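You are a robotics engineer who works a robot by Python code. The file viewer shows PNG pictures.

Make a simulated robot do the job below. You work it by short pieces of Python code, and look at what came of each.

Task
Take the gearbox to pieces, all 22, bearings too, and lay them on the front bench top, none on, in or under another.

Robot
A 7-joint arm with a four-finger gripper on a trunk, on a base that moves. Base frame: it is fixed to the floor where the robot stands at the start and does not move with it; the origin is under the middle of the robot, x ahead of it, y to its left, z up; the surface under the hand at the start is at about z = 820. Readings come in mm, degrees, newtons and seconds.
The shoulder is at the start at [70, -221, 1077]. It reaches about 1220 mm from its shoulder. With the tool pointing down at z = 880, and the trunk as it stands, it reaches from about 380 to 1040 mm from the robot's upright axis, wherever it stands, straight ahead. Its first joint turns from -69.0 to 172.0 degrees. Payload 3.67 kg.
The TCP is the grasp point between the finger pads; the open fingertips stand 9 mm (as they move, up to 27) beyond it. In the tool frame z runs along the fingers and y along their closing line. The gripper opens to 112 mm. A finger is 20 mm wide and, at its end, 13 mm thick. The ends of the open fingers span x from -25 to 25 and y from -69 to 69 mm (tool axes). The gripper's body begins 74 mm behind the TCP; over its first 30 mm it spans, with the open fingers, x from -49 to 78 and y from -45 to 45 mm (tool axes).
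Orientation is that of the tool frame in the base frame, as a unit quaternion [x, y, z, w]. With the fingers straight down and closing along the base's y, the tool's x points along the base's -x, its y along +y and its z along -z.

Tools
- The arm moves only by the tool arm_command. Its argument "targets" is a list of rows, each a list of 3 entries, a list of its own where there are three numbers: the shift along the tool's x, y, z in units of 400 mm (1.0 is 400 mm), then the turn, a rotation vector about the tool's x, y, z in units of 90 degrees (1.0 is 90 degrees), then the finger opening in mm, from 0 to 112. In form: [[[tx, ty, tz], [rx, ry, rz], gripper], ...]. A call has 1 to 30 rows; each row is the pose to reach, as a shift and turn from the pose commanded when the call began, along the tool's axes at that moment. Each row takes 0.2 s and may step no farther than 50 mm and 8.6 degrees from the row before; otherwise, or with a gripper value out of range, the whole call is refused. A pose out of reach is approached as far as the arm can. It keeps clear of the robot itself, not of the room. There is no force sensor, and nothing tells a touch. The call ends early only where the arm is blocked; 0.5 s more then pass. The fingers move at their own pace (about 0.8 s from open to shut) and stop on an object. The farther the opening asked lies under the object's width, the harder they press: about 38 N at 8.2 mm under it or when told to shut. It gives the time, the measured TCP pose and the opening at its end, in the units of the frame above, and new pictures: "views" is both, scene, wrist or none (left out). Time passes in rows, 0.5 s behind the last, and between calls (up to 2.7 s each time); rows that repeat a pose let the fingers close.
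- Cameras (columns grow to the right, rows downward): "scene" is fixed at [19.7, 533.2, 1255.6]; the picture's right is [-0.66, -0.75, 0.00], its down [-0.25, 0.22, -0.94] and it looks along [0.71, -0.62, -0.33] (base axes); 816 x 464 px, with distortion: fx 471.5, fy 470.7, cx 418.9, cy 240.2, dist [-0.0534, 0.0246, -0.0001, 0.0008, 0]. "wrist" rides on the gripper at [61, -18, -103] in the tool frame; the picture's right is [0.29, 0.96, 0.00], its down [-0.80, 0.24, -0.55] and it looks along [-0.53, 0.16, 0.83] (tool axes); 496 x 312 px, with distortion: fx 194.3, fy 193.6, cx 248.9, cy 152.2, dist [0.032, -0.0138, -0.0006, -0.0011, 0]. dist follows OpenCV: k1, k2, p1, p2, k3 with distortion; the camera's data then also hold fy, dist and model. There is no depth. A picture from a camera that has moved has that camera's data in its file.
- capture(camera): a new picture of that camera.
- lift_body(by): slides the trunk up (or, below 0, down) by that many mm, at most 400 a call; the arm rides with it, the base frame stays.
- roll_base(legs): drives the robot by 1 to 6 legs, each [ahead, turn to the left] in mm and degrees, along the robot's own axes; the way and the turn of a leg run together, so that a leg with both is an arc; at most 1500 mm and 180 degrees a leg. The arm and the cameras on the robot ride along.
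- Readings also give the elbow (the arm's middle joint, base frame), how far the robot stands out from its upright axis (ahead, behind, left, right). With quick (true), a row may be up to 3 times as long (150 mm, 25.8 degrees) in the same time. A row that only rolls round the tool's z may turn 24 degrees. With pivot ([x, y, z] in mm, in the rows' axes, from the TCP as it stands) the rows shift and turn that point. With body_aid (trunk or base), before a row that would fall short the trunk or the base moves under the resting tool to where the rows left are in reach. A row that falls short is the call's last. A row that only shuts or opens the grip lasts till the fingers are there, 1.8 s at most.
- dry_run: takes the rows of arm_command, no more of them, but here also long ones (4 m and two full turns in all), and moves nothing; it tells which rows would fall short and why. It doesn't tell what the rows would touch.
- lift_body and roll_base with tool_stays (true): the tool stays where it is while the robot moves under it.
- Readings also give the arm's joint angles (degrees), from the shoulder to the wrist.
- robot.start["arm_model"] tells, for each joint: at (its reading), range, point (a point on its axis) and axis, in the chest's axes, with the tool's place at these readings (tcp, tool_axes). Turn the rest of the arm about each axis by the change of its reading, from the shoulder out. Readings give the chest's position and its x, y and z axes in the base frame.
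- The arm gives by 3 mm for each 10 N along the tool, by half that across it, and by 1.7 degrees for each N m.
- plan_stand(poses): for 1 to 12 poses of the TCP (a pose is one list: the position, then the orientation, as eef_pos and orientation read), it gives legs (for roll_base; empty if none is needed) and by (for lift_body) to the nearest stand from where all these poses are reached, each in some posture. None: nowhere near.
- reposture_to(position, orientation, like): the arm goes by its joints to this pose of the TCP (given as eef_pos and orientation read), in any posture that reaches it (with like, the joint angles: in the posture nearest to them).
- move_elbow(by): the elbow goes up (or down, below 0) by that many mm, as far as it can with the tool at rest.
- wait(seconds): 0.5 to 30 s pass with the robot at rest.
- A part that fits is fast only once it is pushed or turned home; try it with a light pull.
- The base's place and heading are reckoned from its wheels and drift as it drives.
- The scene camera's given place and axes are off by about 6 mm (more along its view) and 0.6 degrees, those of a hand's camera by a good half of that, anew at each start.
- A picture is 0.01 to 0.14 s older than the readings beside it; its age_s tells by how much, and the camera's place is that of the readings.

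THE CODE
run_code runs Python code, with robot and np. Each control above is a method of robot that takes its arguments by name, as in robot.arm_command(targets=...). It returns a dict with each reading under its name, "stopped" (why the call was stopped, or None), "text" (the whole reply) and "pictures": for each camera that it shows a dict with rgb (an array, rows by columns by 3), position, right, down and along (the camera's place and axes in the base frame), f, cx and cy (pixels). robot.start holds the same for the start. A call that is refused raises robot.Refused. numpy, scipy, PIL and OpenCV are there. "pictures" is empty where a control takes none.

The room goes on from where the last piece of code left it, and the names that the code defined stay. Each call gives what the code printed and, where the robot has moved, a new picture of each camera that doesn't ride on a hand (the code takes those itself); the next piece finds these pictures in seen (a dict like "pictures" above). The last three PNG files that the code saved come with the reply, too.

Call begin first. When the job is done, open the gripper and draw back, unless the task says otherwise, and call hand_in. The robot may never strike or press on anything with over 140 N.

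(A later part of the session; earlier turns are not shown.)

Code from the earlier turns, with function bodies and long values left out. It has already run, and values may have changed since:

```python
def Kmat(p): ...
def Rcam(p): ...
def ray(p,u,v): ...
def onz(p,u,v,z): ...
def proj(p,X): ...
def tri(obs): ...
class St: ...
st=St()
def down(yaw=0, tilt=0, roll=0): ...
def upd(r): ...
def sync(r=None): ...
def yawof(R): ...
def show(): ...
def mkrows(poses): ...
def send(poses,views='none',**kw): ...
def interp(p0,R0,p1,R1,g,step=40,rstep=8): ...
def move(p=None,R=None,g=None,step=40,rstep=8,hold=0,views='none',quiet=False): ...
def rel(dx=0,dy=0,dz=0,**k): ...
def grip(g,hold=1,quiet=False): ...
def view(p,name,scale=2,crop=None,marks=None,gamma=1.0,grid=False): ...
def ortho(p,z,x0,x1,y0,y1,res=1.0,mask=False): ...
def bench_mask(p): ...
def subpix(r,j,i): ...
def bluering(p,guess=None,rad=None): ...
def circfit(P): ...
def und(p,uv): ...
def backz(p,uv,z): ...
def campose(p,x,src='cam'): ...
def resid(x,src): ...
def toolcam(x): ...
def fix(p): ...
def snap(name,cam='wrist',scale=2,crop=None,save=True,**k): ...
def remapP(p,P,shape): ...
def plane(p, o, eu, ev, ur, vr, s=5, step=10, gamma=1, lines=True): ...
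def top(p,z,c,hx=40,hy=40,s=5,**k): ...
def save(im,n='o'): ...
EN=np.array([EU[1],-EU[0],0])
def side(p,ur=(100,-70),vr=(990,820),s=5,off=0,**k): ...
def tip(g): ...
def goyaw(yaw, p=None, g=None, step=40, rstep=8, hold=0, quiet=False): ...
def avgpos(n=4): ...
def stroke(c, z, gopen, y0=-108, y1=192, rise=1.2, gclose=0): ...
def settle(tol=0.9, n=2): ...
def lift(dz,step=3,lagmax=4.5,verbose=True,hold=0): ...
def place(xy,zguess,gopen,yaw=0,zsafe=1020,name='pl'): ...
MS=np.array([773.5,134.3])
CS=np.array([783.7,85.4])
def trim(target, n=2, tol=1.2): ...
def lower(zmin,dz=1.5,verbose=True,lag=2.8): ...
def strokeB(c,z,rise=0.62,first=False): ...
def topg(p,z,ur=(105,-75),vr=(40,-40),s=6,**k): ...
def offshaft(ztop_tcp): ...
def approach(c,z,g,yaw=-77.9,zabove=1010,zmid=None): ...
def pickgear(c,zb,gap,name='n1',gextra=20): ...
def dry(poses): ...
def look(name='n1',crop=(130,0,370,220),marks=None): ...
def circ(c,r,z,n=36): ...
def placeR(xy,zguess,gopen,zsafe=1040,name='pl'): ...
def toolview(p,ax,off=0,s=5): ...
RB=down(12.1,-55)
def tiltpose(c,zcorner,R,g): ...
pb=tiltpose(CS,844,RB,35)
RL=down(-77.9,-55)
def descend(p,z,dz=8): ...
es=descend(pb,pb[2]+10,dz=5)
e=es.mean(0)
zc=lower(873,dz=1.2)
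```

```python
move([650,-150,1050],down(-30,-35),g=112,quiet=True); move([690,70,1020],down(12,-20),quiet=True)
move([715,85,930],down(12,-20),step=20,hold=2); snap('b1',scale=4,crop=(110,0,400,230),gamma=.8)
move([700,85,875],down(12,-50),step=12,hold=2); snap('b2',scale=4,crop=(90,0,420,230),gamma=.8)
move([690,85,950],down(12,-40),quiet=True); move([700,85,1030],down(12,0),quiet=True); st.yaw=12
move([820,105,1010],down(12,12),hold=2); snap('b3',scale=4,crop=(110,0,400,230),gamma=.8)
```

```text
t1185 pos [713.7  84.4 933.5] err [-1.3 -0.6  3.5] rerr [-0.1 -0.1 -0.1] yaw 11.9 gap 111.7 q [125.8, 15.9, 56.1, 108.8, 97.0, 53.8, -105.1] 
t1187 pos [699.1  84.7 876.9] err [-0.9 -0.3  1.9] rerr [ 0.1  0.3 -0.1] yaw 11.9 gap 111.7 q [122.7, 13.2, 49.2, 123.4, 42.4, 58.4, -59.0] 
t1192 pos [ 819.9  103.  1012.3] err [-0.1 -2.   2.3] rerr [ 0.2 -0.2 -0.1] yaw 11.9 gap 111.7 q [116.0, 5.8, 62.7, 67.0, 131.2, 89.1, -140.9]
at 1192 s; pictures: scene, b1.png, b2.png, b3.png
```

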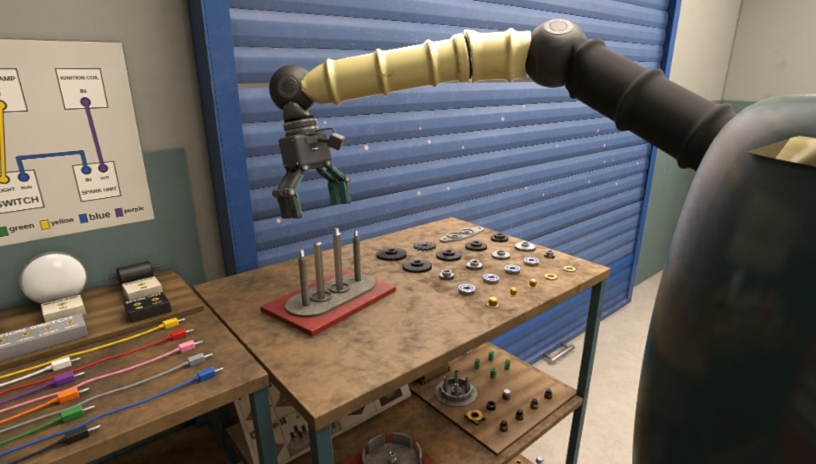

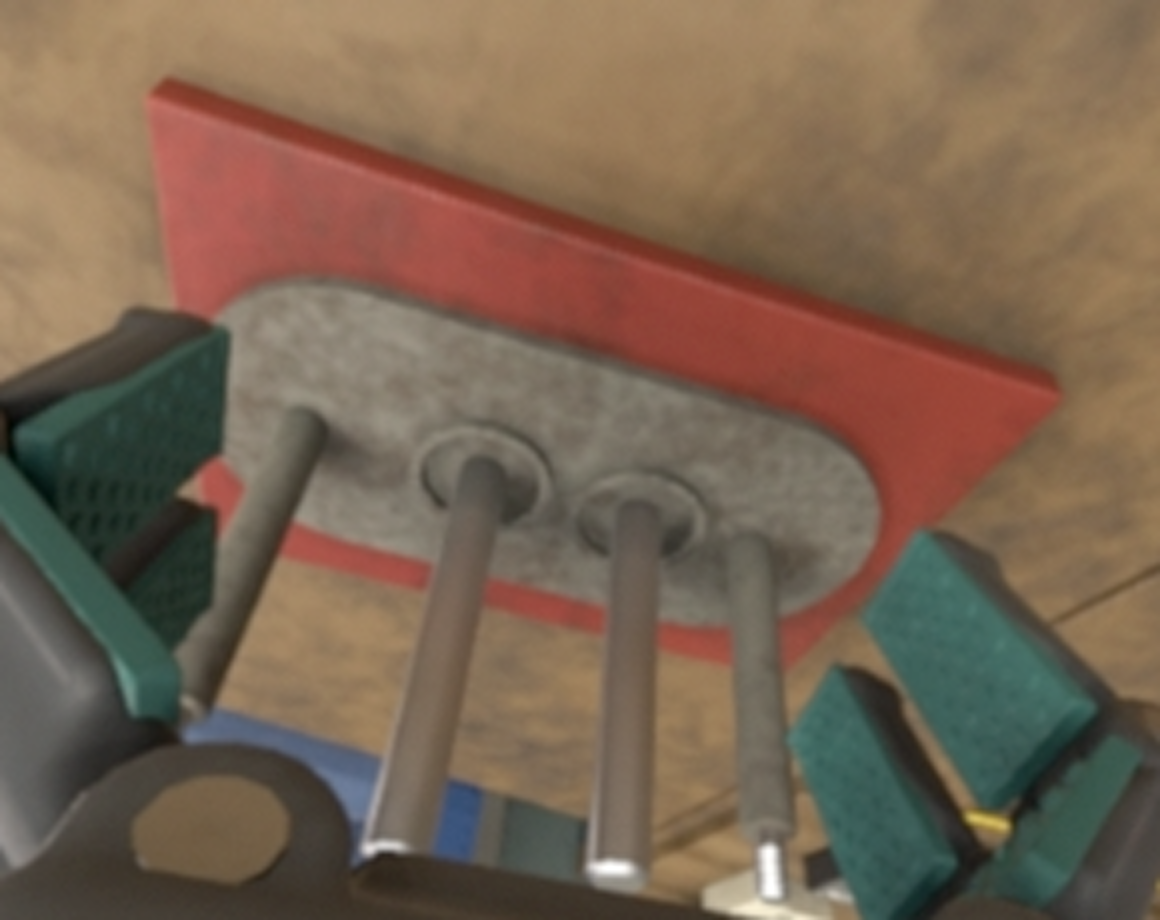

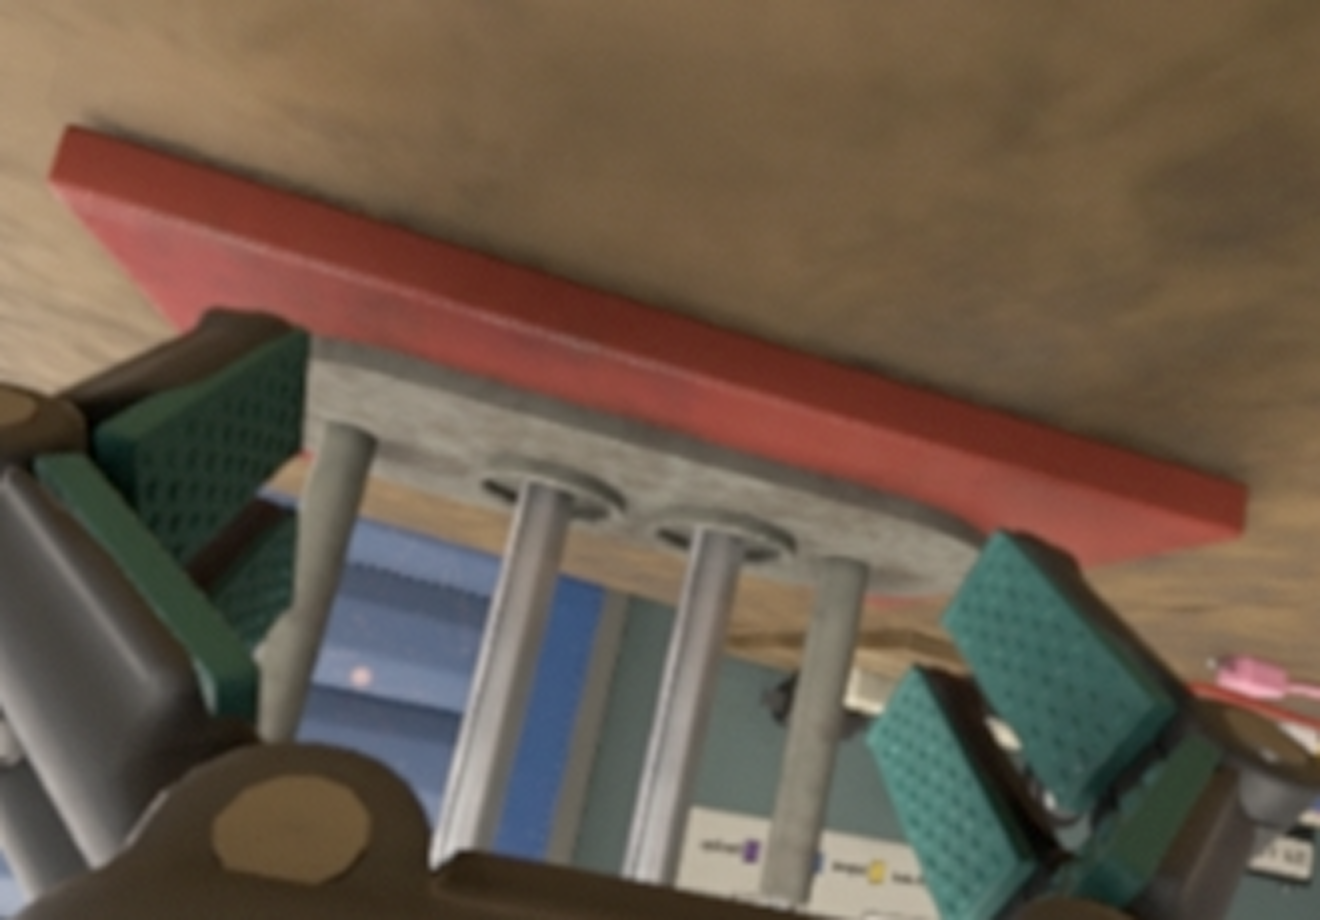

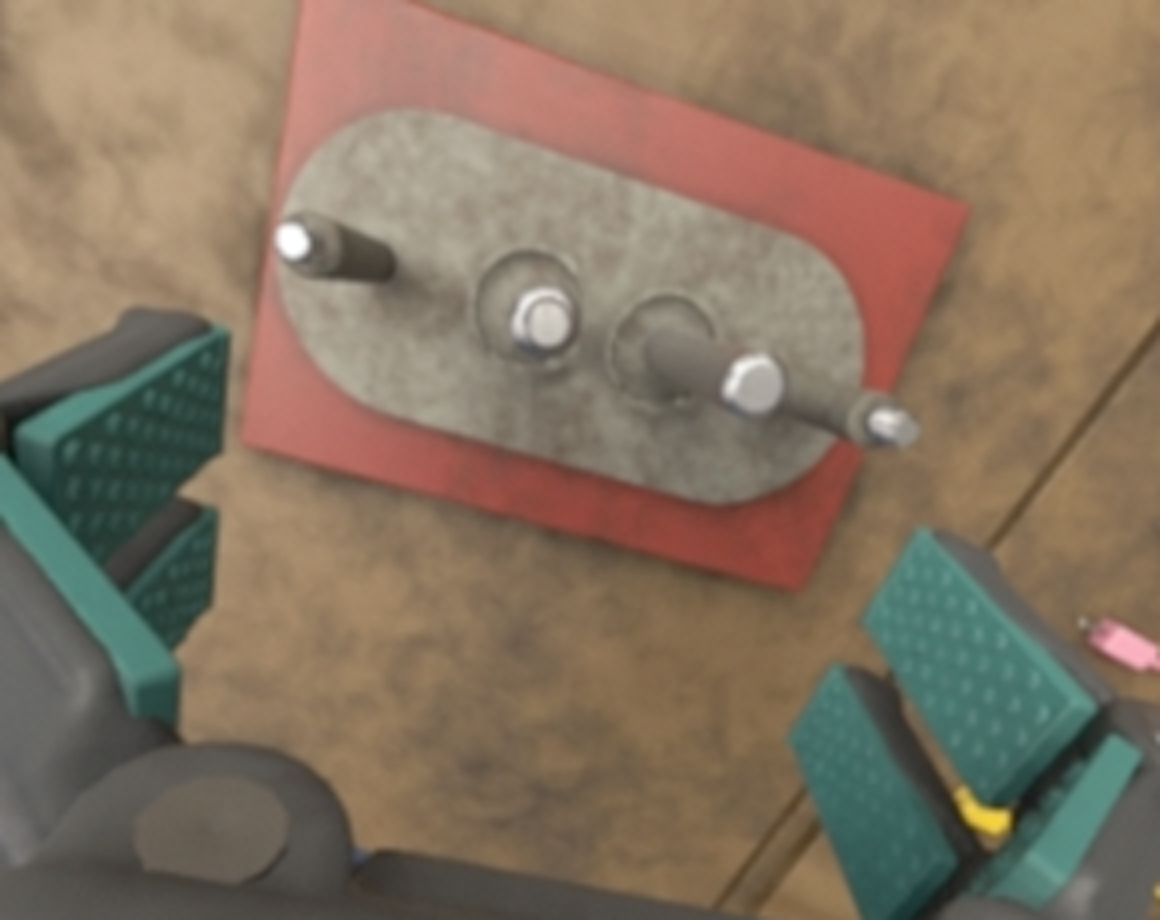

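```python
move([*CS,1030],down(12,0),g=32,quiet=True); st.yaw=12
approach(CS,955,32,zabove=1030,zmid=990); grip(0,2)
move([*st.mp[:2],st.p[2]],hold=1)
for k in range(5):
    rel(dz=2,hold=1)
    if st.mp[2]>959: break
look()
```

```text
t1201 pos [782.9  84.  956.5] err [-0.8 -1.4  1.5] rerr [-0.1  0.1 -0.2] yaw -78.1 gap 32.0 q [128.8, 4.7, 44.1, 85.8, 138.8, 61.5, -50.8] 
t1202 pos [783.7  86.6 955.8] err [0.  1.2 0.8] rerr [ 0.1  0.1 -0.2] yaw -78.1 gap 10.3 q [128.7, 4.7, 44.1, 85.7, 138.8, 61.5, -50.8] 
t1203 pos [783.7  86.6 955.8] err [0.  0.  0.8] rerr [ 0.1  0.1 -0.2] yaw -78.1 gap 10.3 q [128.7, 4.7, 44.2, 85.7, 138.8, 61.5, -50.8] 
t1204 pos [783.7  86.6 955.8] err [ 0.   0.  -1.2] rerr [ 0.1  0.1 -0.2] yaw -78.1 gap 10.3 q [128.7, 4.7, 44.2, 85.7, 138.8, 61.6, -50.7] 
t1204 pos [783.7  86.6 955.8] err [ 0.   0.  -3.2] rerr [-0.   0.2 -0.2] yaw -78.1 gap 10.3 q [128.8, 4.7, 44.2, 85.7, 138.7, 61.6, -50.7] 
t1204 pos [783.7  86.6 955.8] err [ 0.   0.  -5.2] rerr [-0.2  0.1 -0.2] yaw -78.1 gap 10.3 q [128.8, 4.7, 44.3, 85.8, 138.7, 61.7, -50.7] 
t1205 pos [783.7  86.6 955.8] err [ 0.   0.  -7.2] rerr [-0.2  0.1 -0.2] yaw -78.1 gap 10.3 q [129.2, 4.4, 43.7, 85.9, 139.5, 61.3, -51.1] 
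t1206 pos [783.7  86.7 955.8] err [ 0.   0.1 -9.2] rerr [-0.2  0.1 -0.2] yaw -78.1 gap 10.3 q [129.2, 4.4, 43.7, 85.9, 139.4, 61.4, -51.0]
at 1206 s; pictures: scene, n1.png
```

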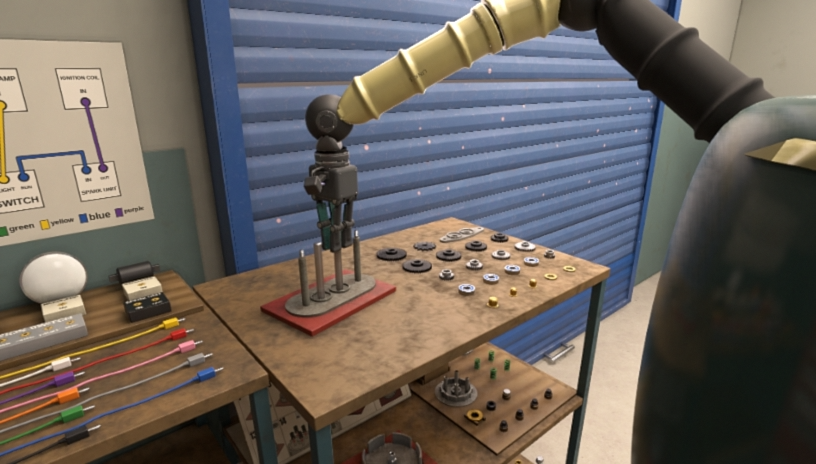

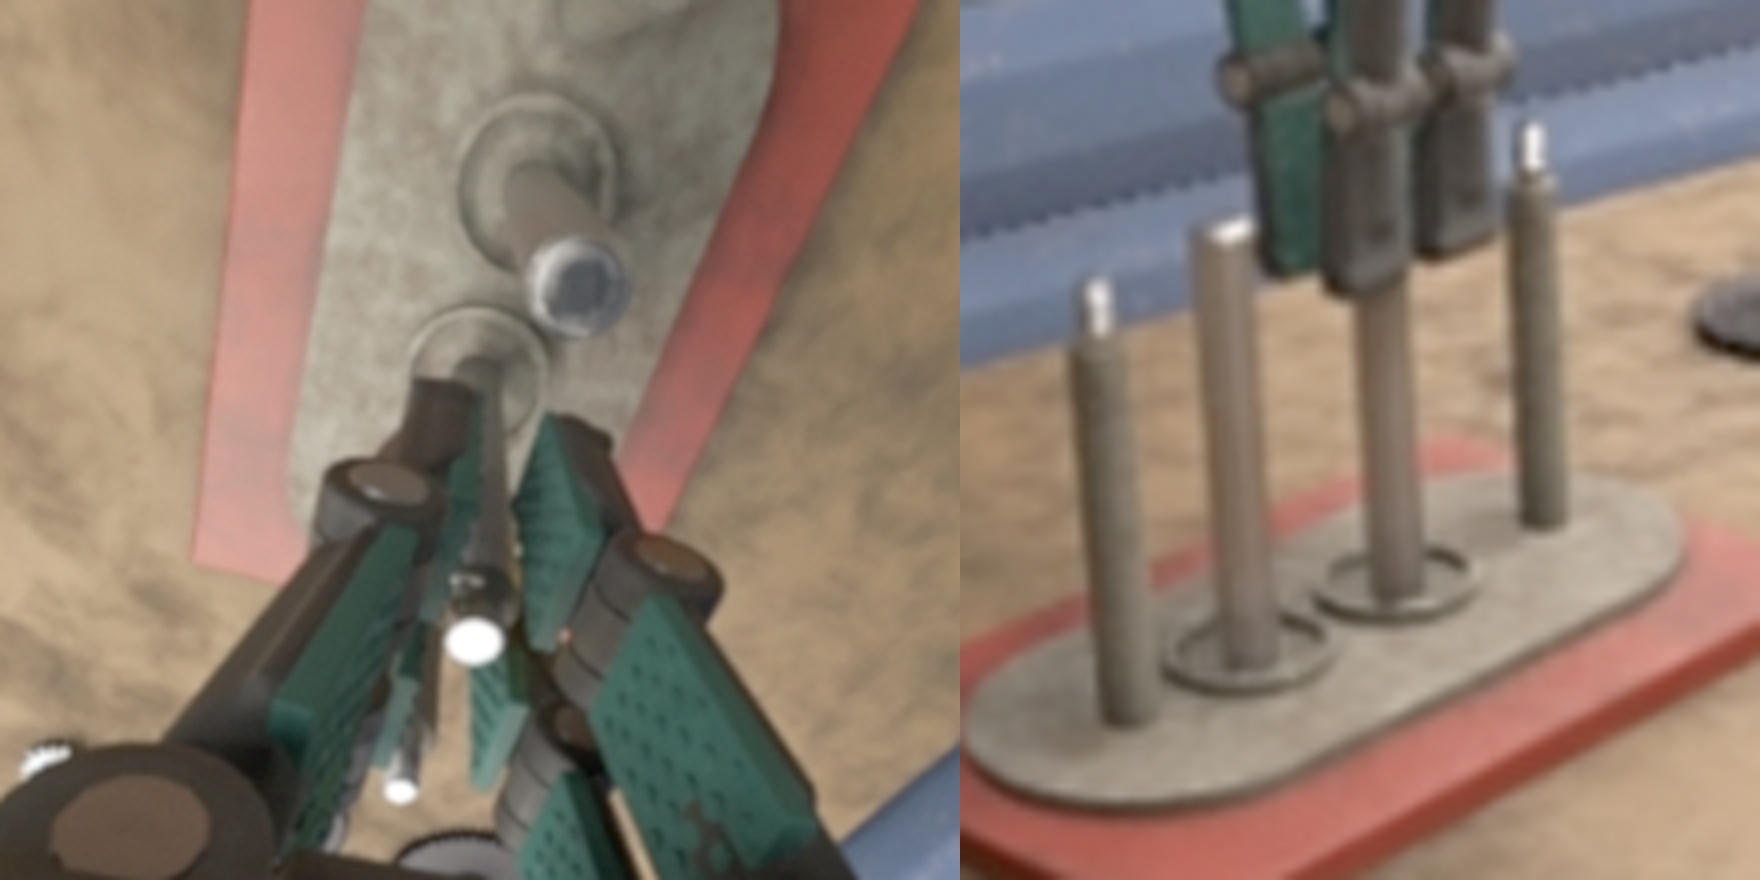

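```python
move([*st.p[:2],955.3],step=4,hold=1,quiet=True); grip(32,1,quiet=True); move([*CS,1020],step=15,quiet=True)
approach(MS,950,32,zabove=1020,zmid=985); grip(0,2); z0=st.mp[2]
for k in range(5):
    rel(dz=2,hold=1)
    if st.mp[2]>z0+3: break
look()
```

```text
t1214 pos [773.6 134.3 951.1] err [0.1 0.  1.1] rerr [-0.1  0.1 -0.1] yaw -78.0 gap 32.0 q [128.2, 0.3, 44.9, 83.5, 140.6, 61.4, -49.0] 
t1215 pos [772.5 134.6 951.7] err [-1.   0.3  1.7] rerr [-0.2  0.1 -0.1] yaw -78.0 gap 10.6 q [128.2, 0.4, 45.0, 83.5, 140.6, 61.4, -49.0] 
t1216 pos [772.5 134.6 951.7] err [-1.   0.3 -0.3] rerr [-0.2  0.1  0.1] yaw -77.8 gap 10.6 q [128.2, 0.4, 45.0, 83.6, 140.6, 61.4, -49.0] 
t1216 pos [772.5 134.6 951.7] err [-1.   0.3 -2.3] rerr [-0.2  0.1  0.1] yaw -77.8 gap 10.6 q [128.2, 0.4, 45.0, 83.6, 140.6, 61.5, -49.0] 
t1217 pos [772.5 134.6 951.7] err [-1.   0.3 -4.3] rerr [-0.2  0.1  0.1] yaw -77.8 gap 10.6 q [128.3, 0.4, 45.1, 83.7, 140.6, 61.5, -48.9] 
t1217 pos [772.5 134.6 951.7] err [-1.   0.3 -6.3] rerr [-0.   0.3 -0.1] yaw -78.0 gap 10.6 q [128.3, 0.4, 45.1, 83.7, 140.5, 61.6, -48.9] 
t1218 pos [772.6 134.7 951.7] err [-0.9  0.4 -8.3] rerr [-0.1  0.4 -0.1] yaw -78.0 gap 10.6 q [128.3, 0.5, 45.2, 83.6, 140.6, 61.7, -48.9]
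at 1218 s; pictures: scene, n1.png
```

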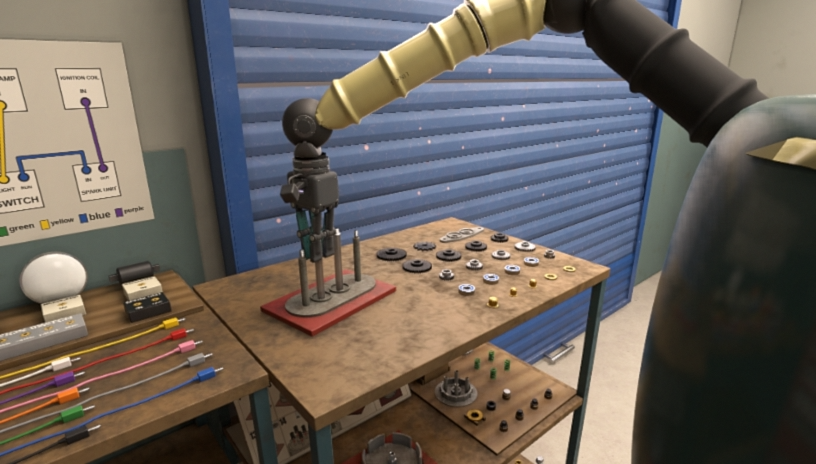

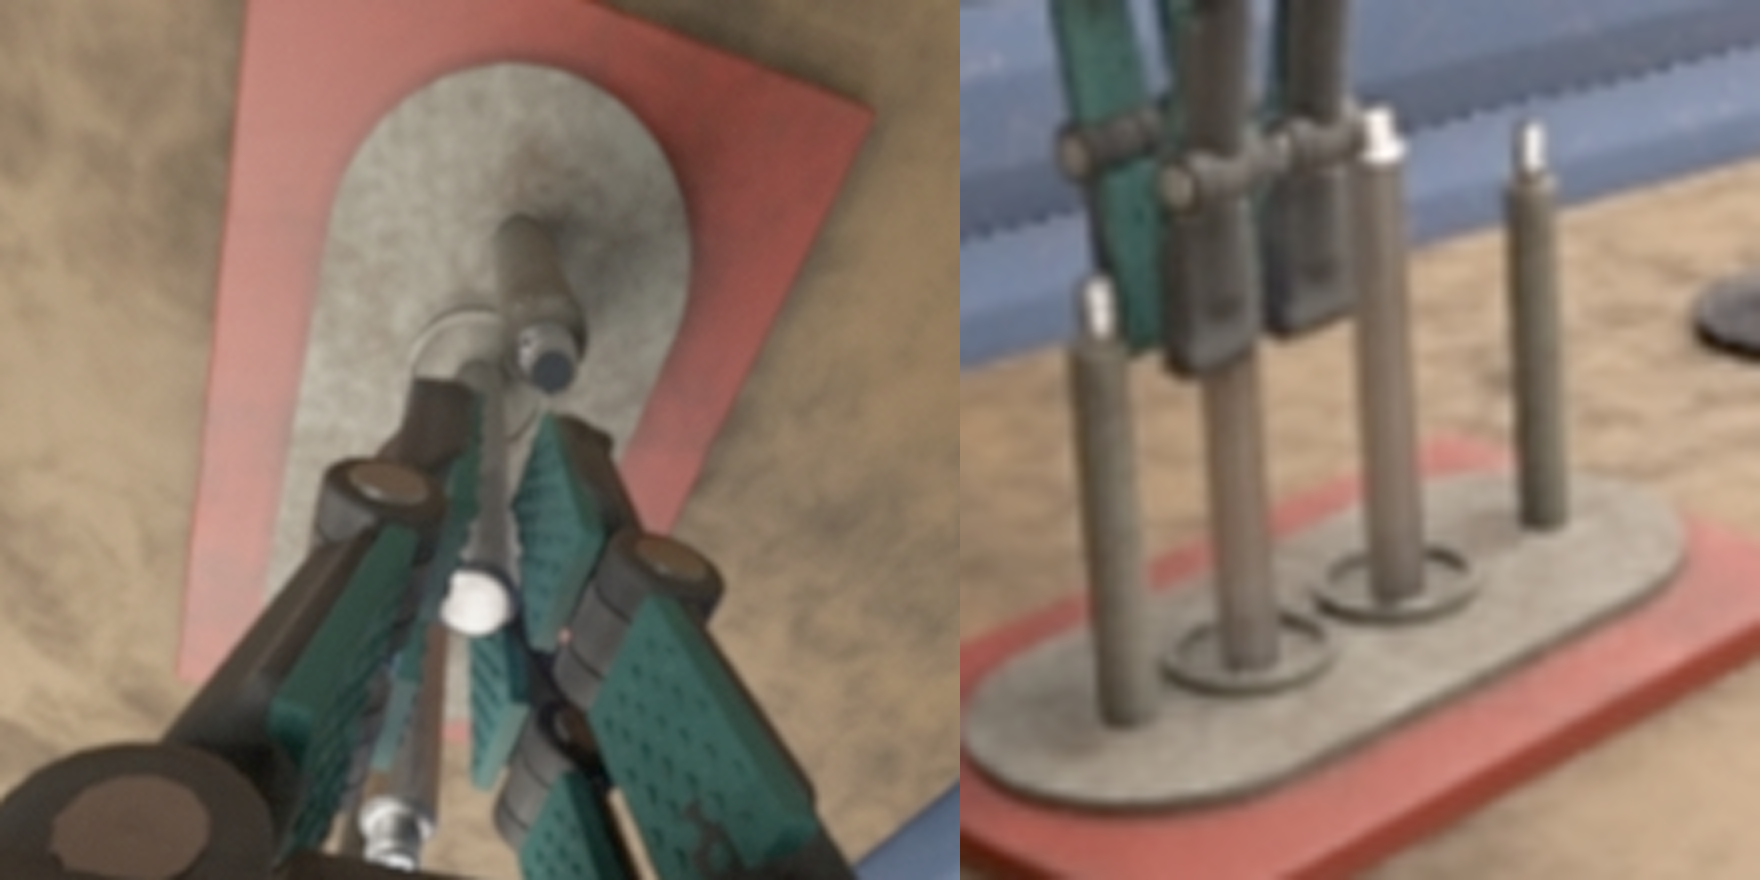

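```python
move([*st.p[:2],950.5],step=4,hold=1,quiet=True); grip(32,1,quiet=True); move([*MS,1030],step=15,quiet=True)
goyaw(0,[760,-150,1030],g=112,quiet=True)
tiles=[]
for x,y in [(900,-170),(900,-380),(780,-380),(780,-180),(630,-170),(630,-370)]:
    move([x+10,y+10,930],down(0,12),hold=2,quiet=True); p=snap('t',save=False); tiles.append(p)
    tiles[-1]=dict(p)
ims=[view(p,'o',3,(100,0,400,200),gamma=.7) for p in tiles]
save(np.vstack([np.hstack(ims[0:2]),np.hstack(ims[2:4]),np.hstack(ims[4:6])]),'o')
move([760,-250,1130],down(0,15),hold=2); p=snap('t',save=False)
save(top(p,826,(735,-270),235,235,2.4,step=50,gamma=.8),'o2')
```

```text
t1237 pos [ 762.5 -254.  1132.6] err [ 2.5 -4.   2.6] rerr [ 0.1 -0.3  0.2] yaw 0.2 gap 111.9 q [133.0, 35.8, 52.1, 83.3, 133.0, 98.1, -145.2]
at 1237 s; pictures: scene, o.png, o2.png
```

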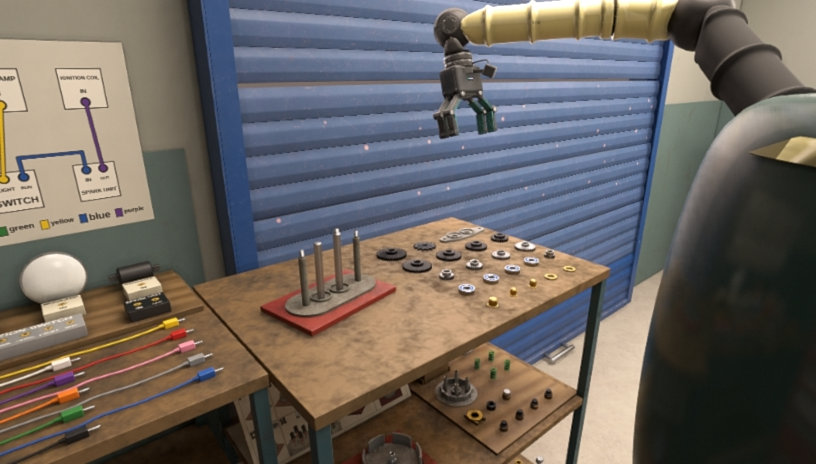

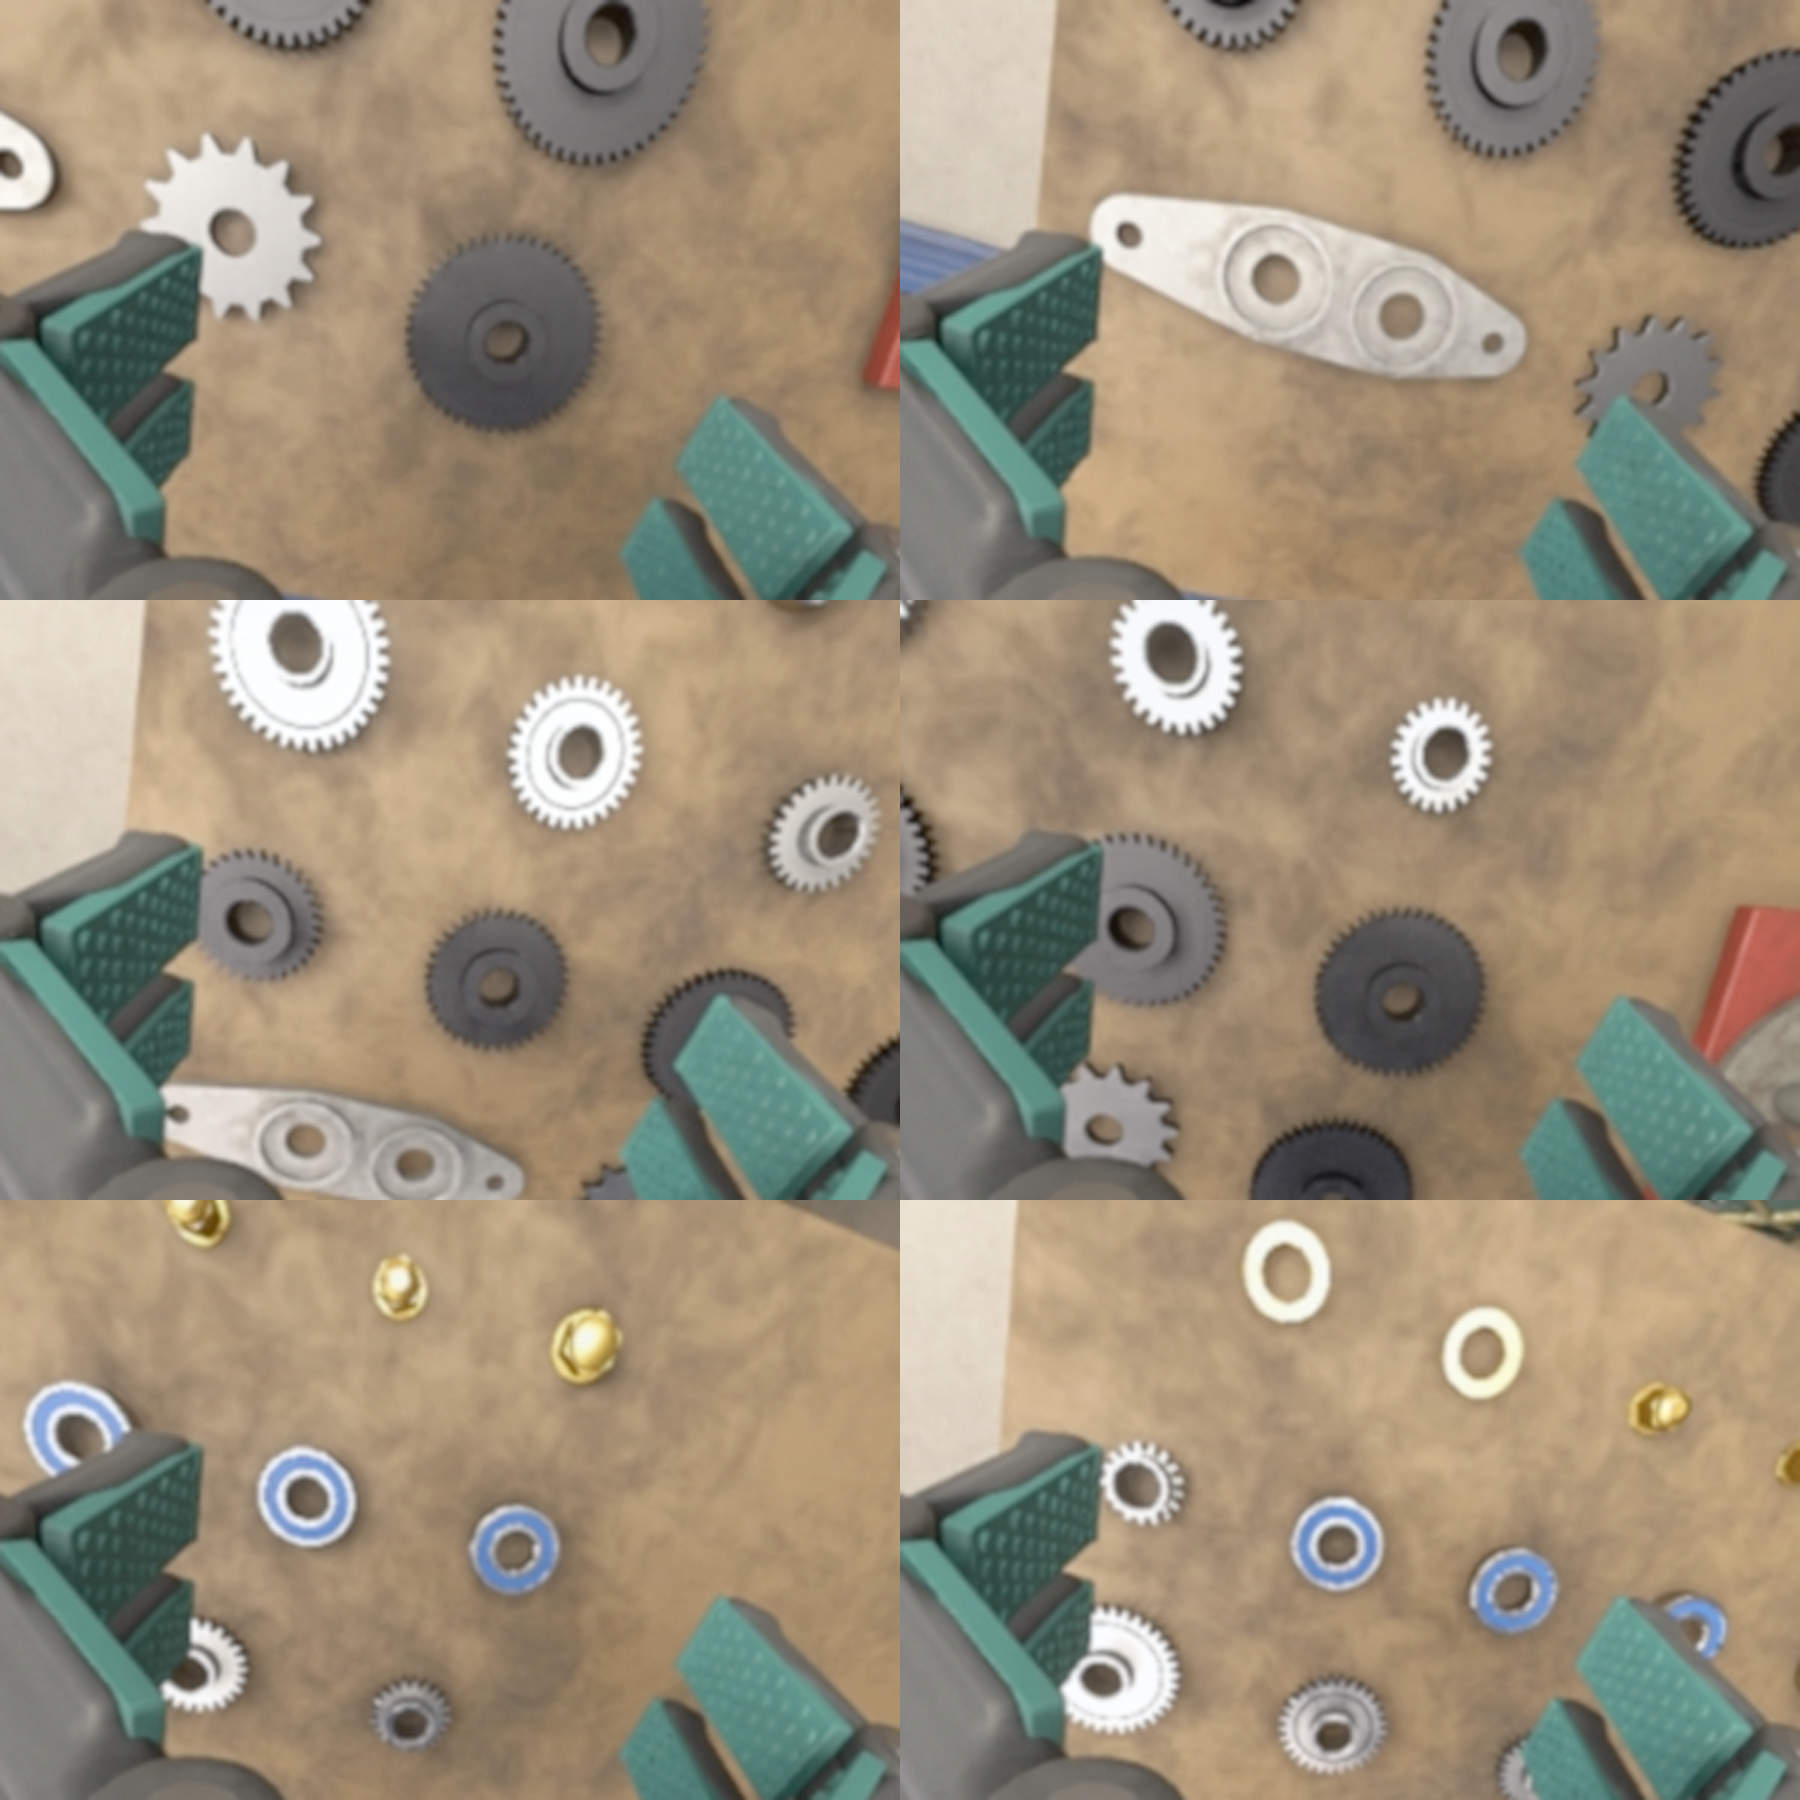

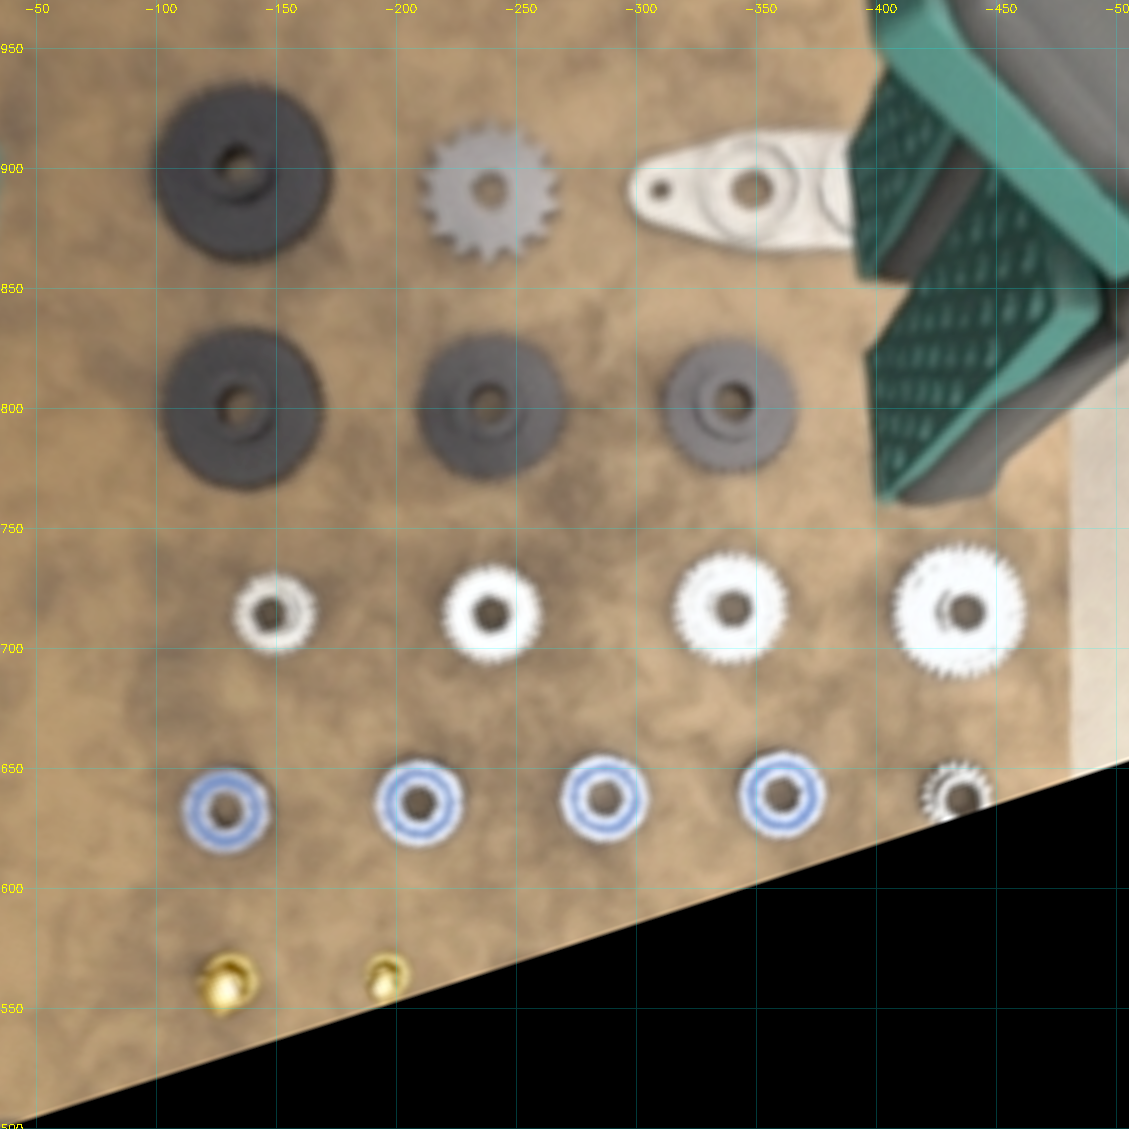

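```python
move([620,-300,1160],down(0,0),g=112,hold=2)
r=robot.wait(seconds=3);upd(r);show()
snap('sc','scene',scale=4,crop=(240,195,620,345),gamma=.8)
```

```text
t1239 pos [ 621.4 -302.3 1163.1] err [ 1.4 -2.3  3.1] rerr [ 0.1  0.  -0.2] yaw -0.2 gap 111.9 q [149.2, 53.0, 50.9, 109.8, 124.1, 91.3, -134.6] 
t1242 pos [ 621.4 -302.4 1163.2] err [ 1.4 -2.4  3.2] rerr [ 0.1  0.  -0.2] yaw -0.2 gap 111.9 q [149.2, 53.0, 50.9, 109.7, 124.1, 91.3, -134.6]
at 1242 s; pictures: scene, sc.png
```

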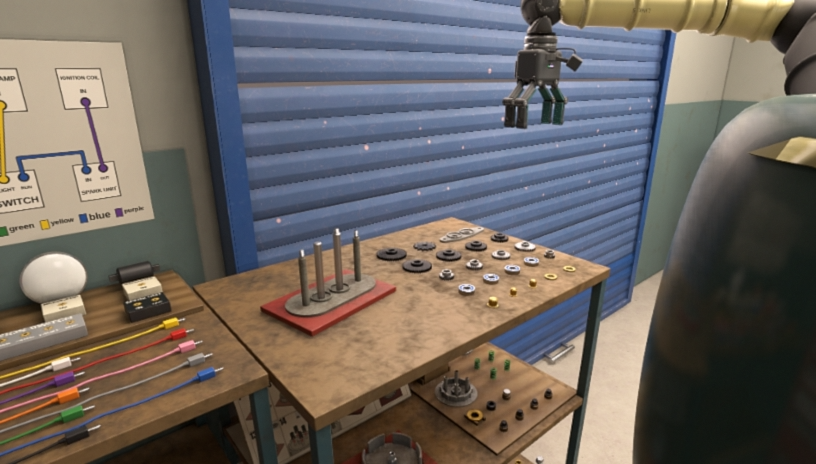

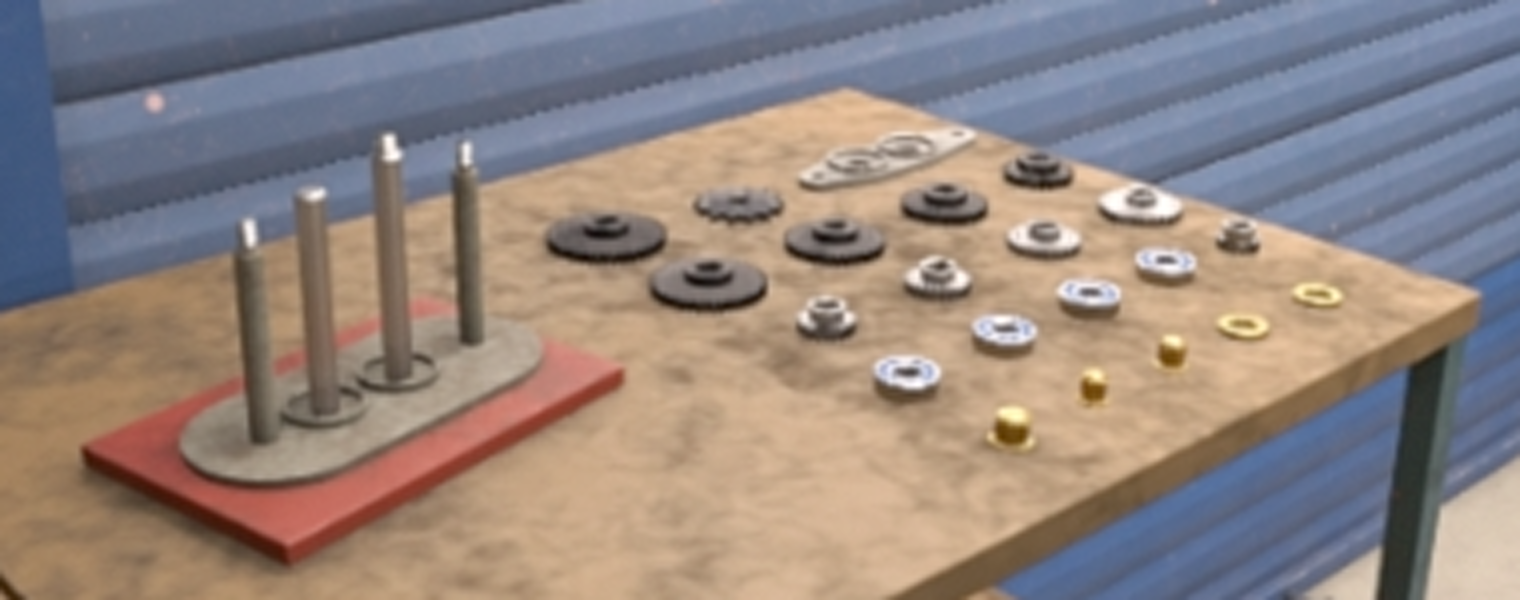

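Request:
hand_in()

```text
Handed in.
```

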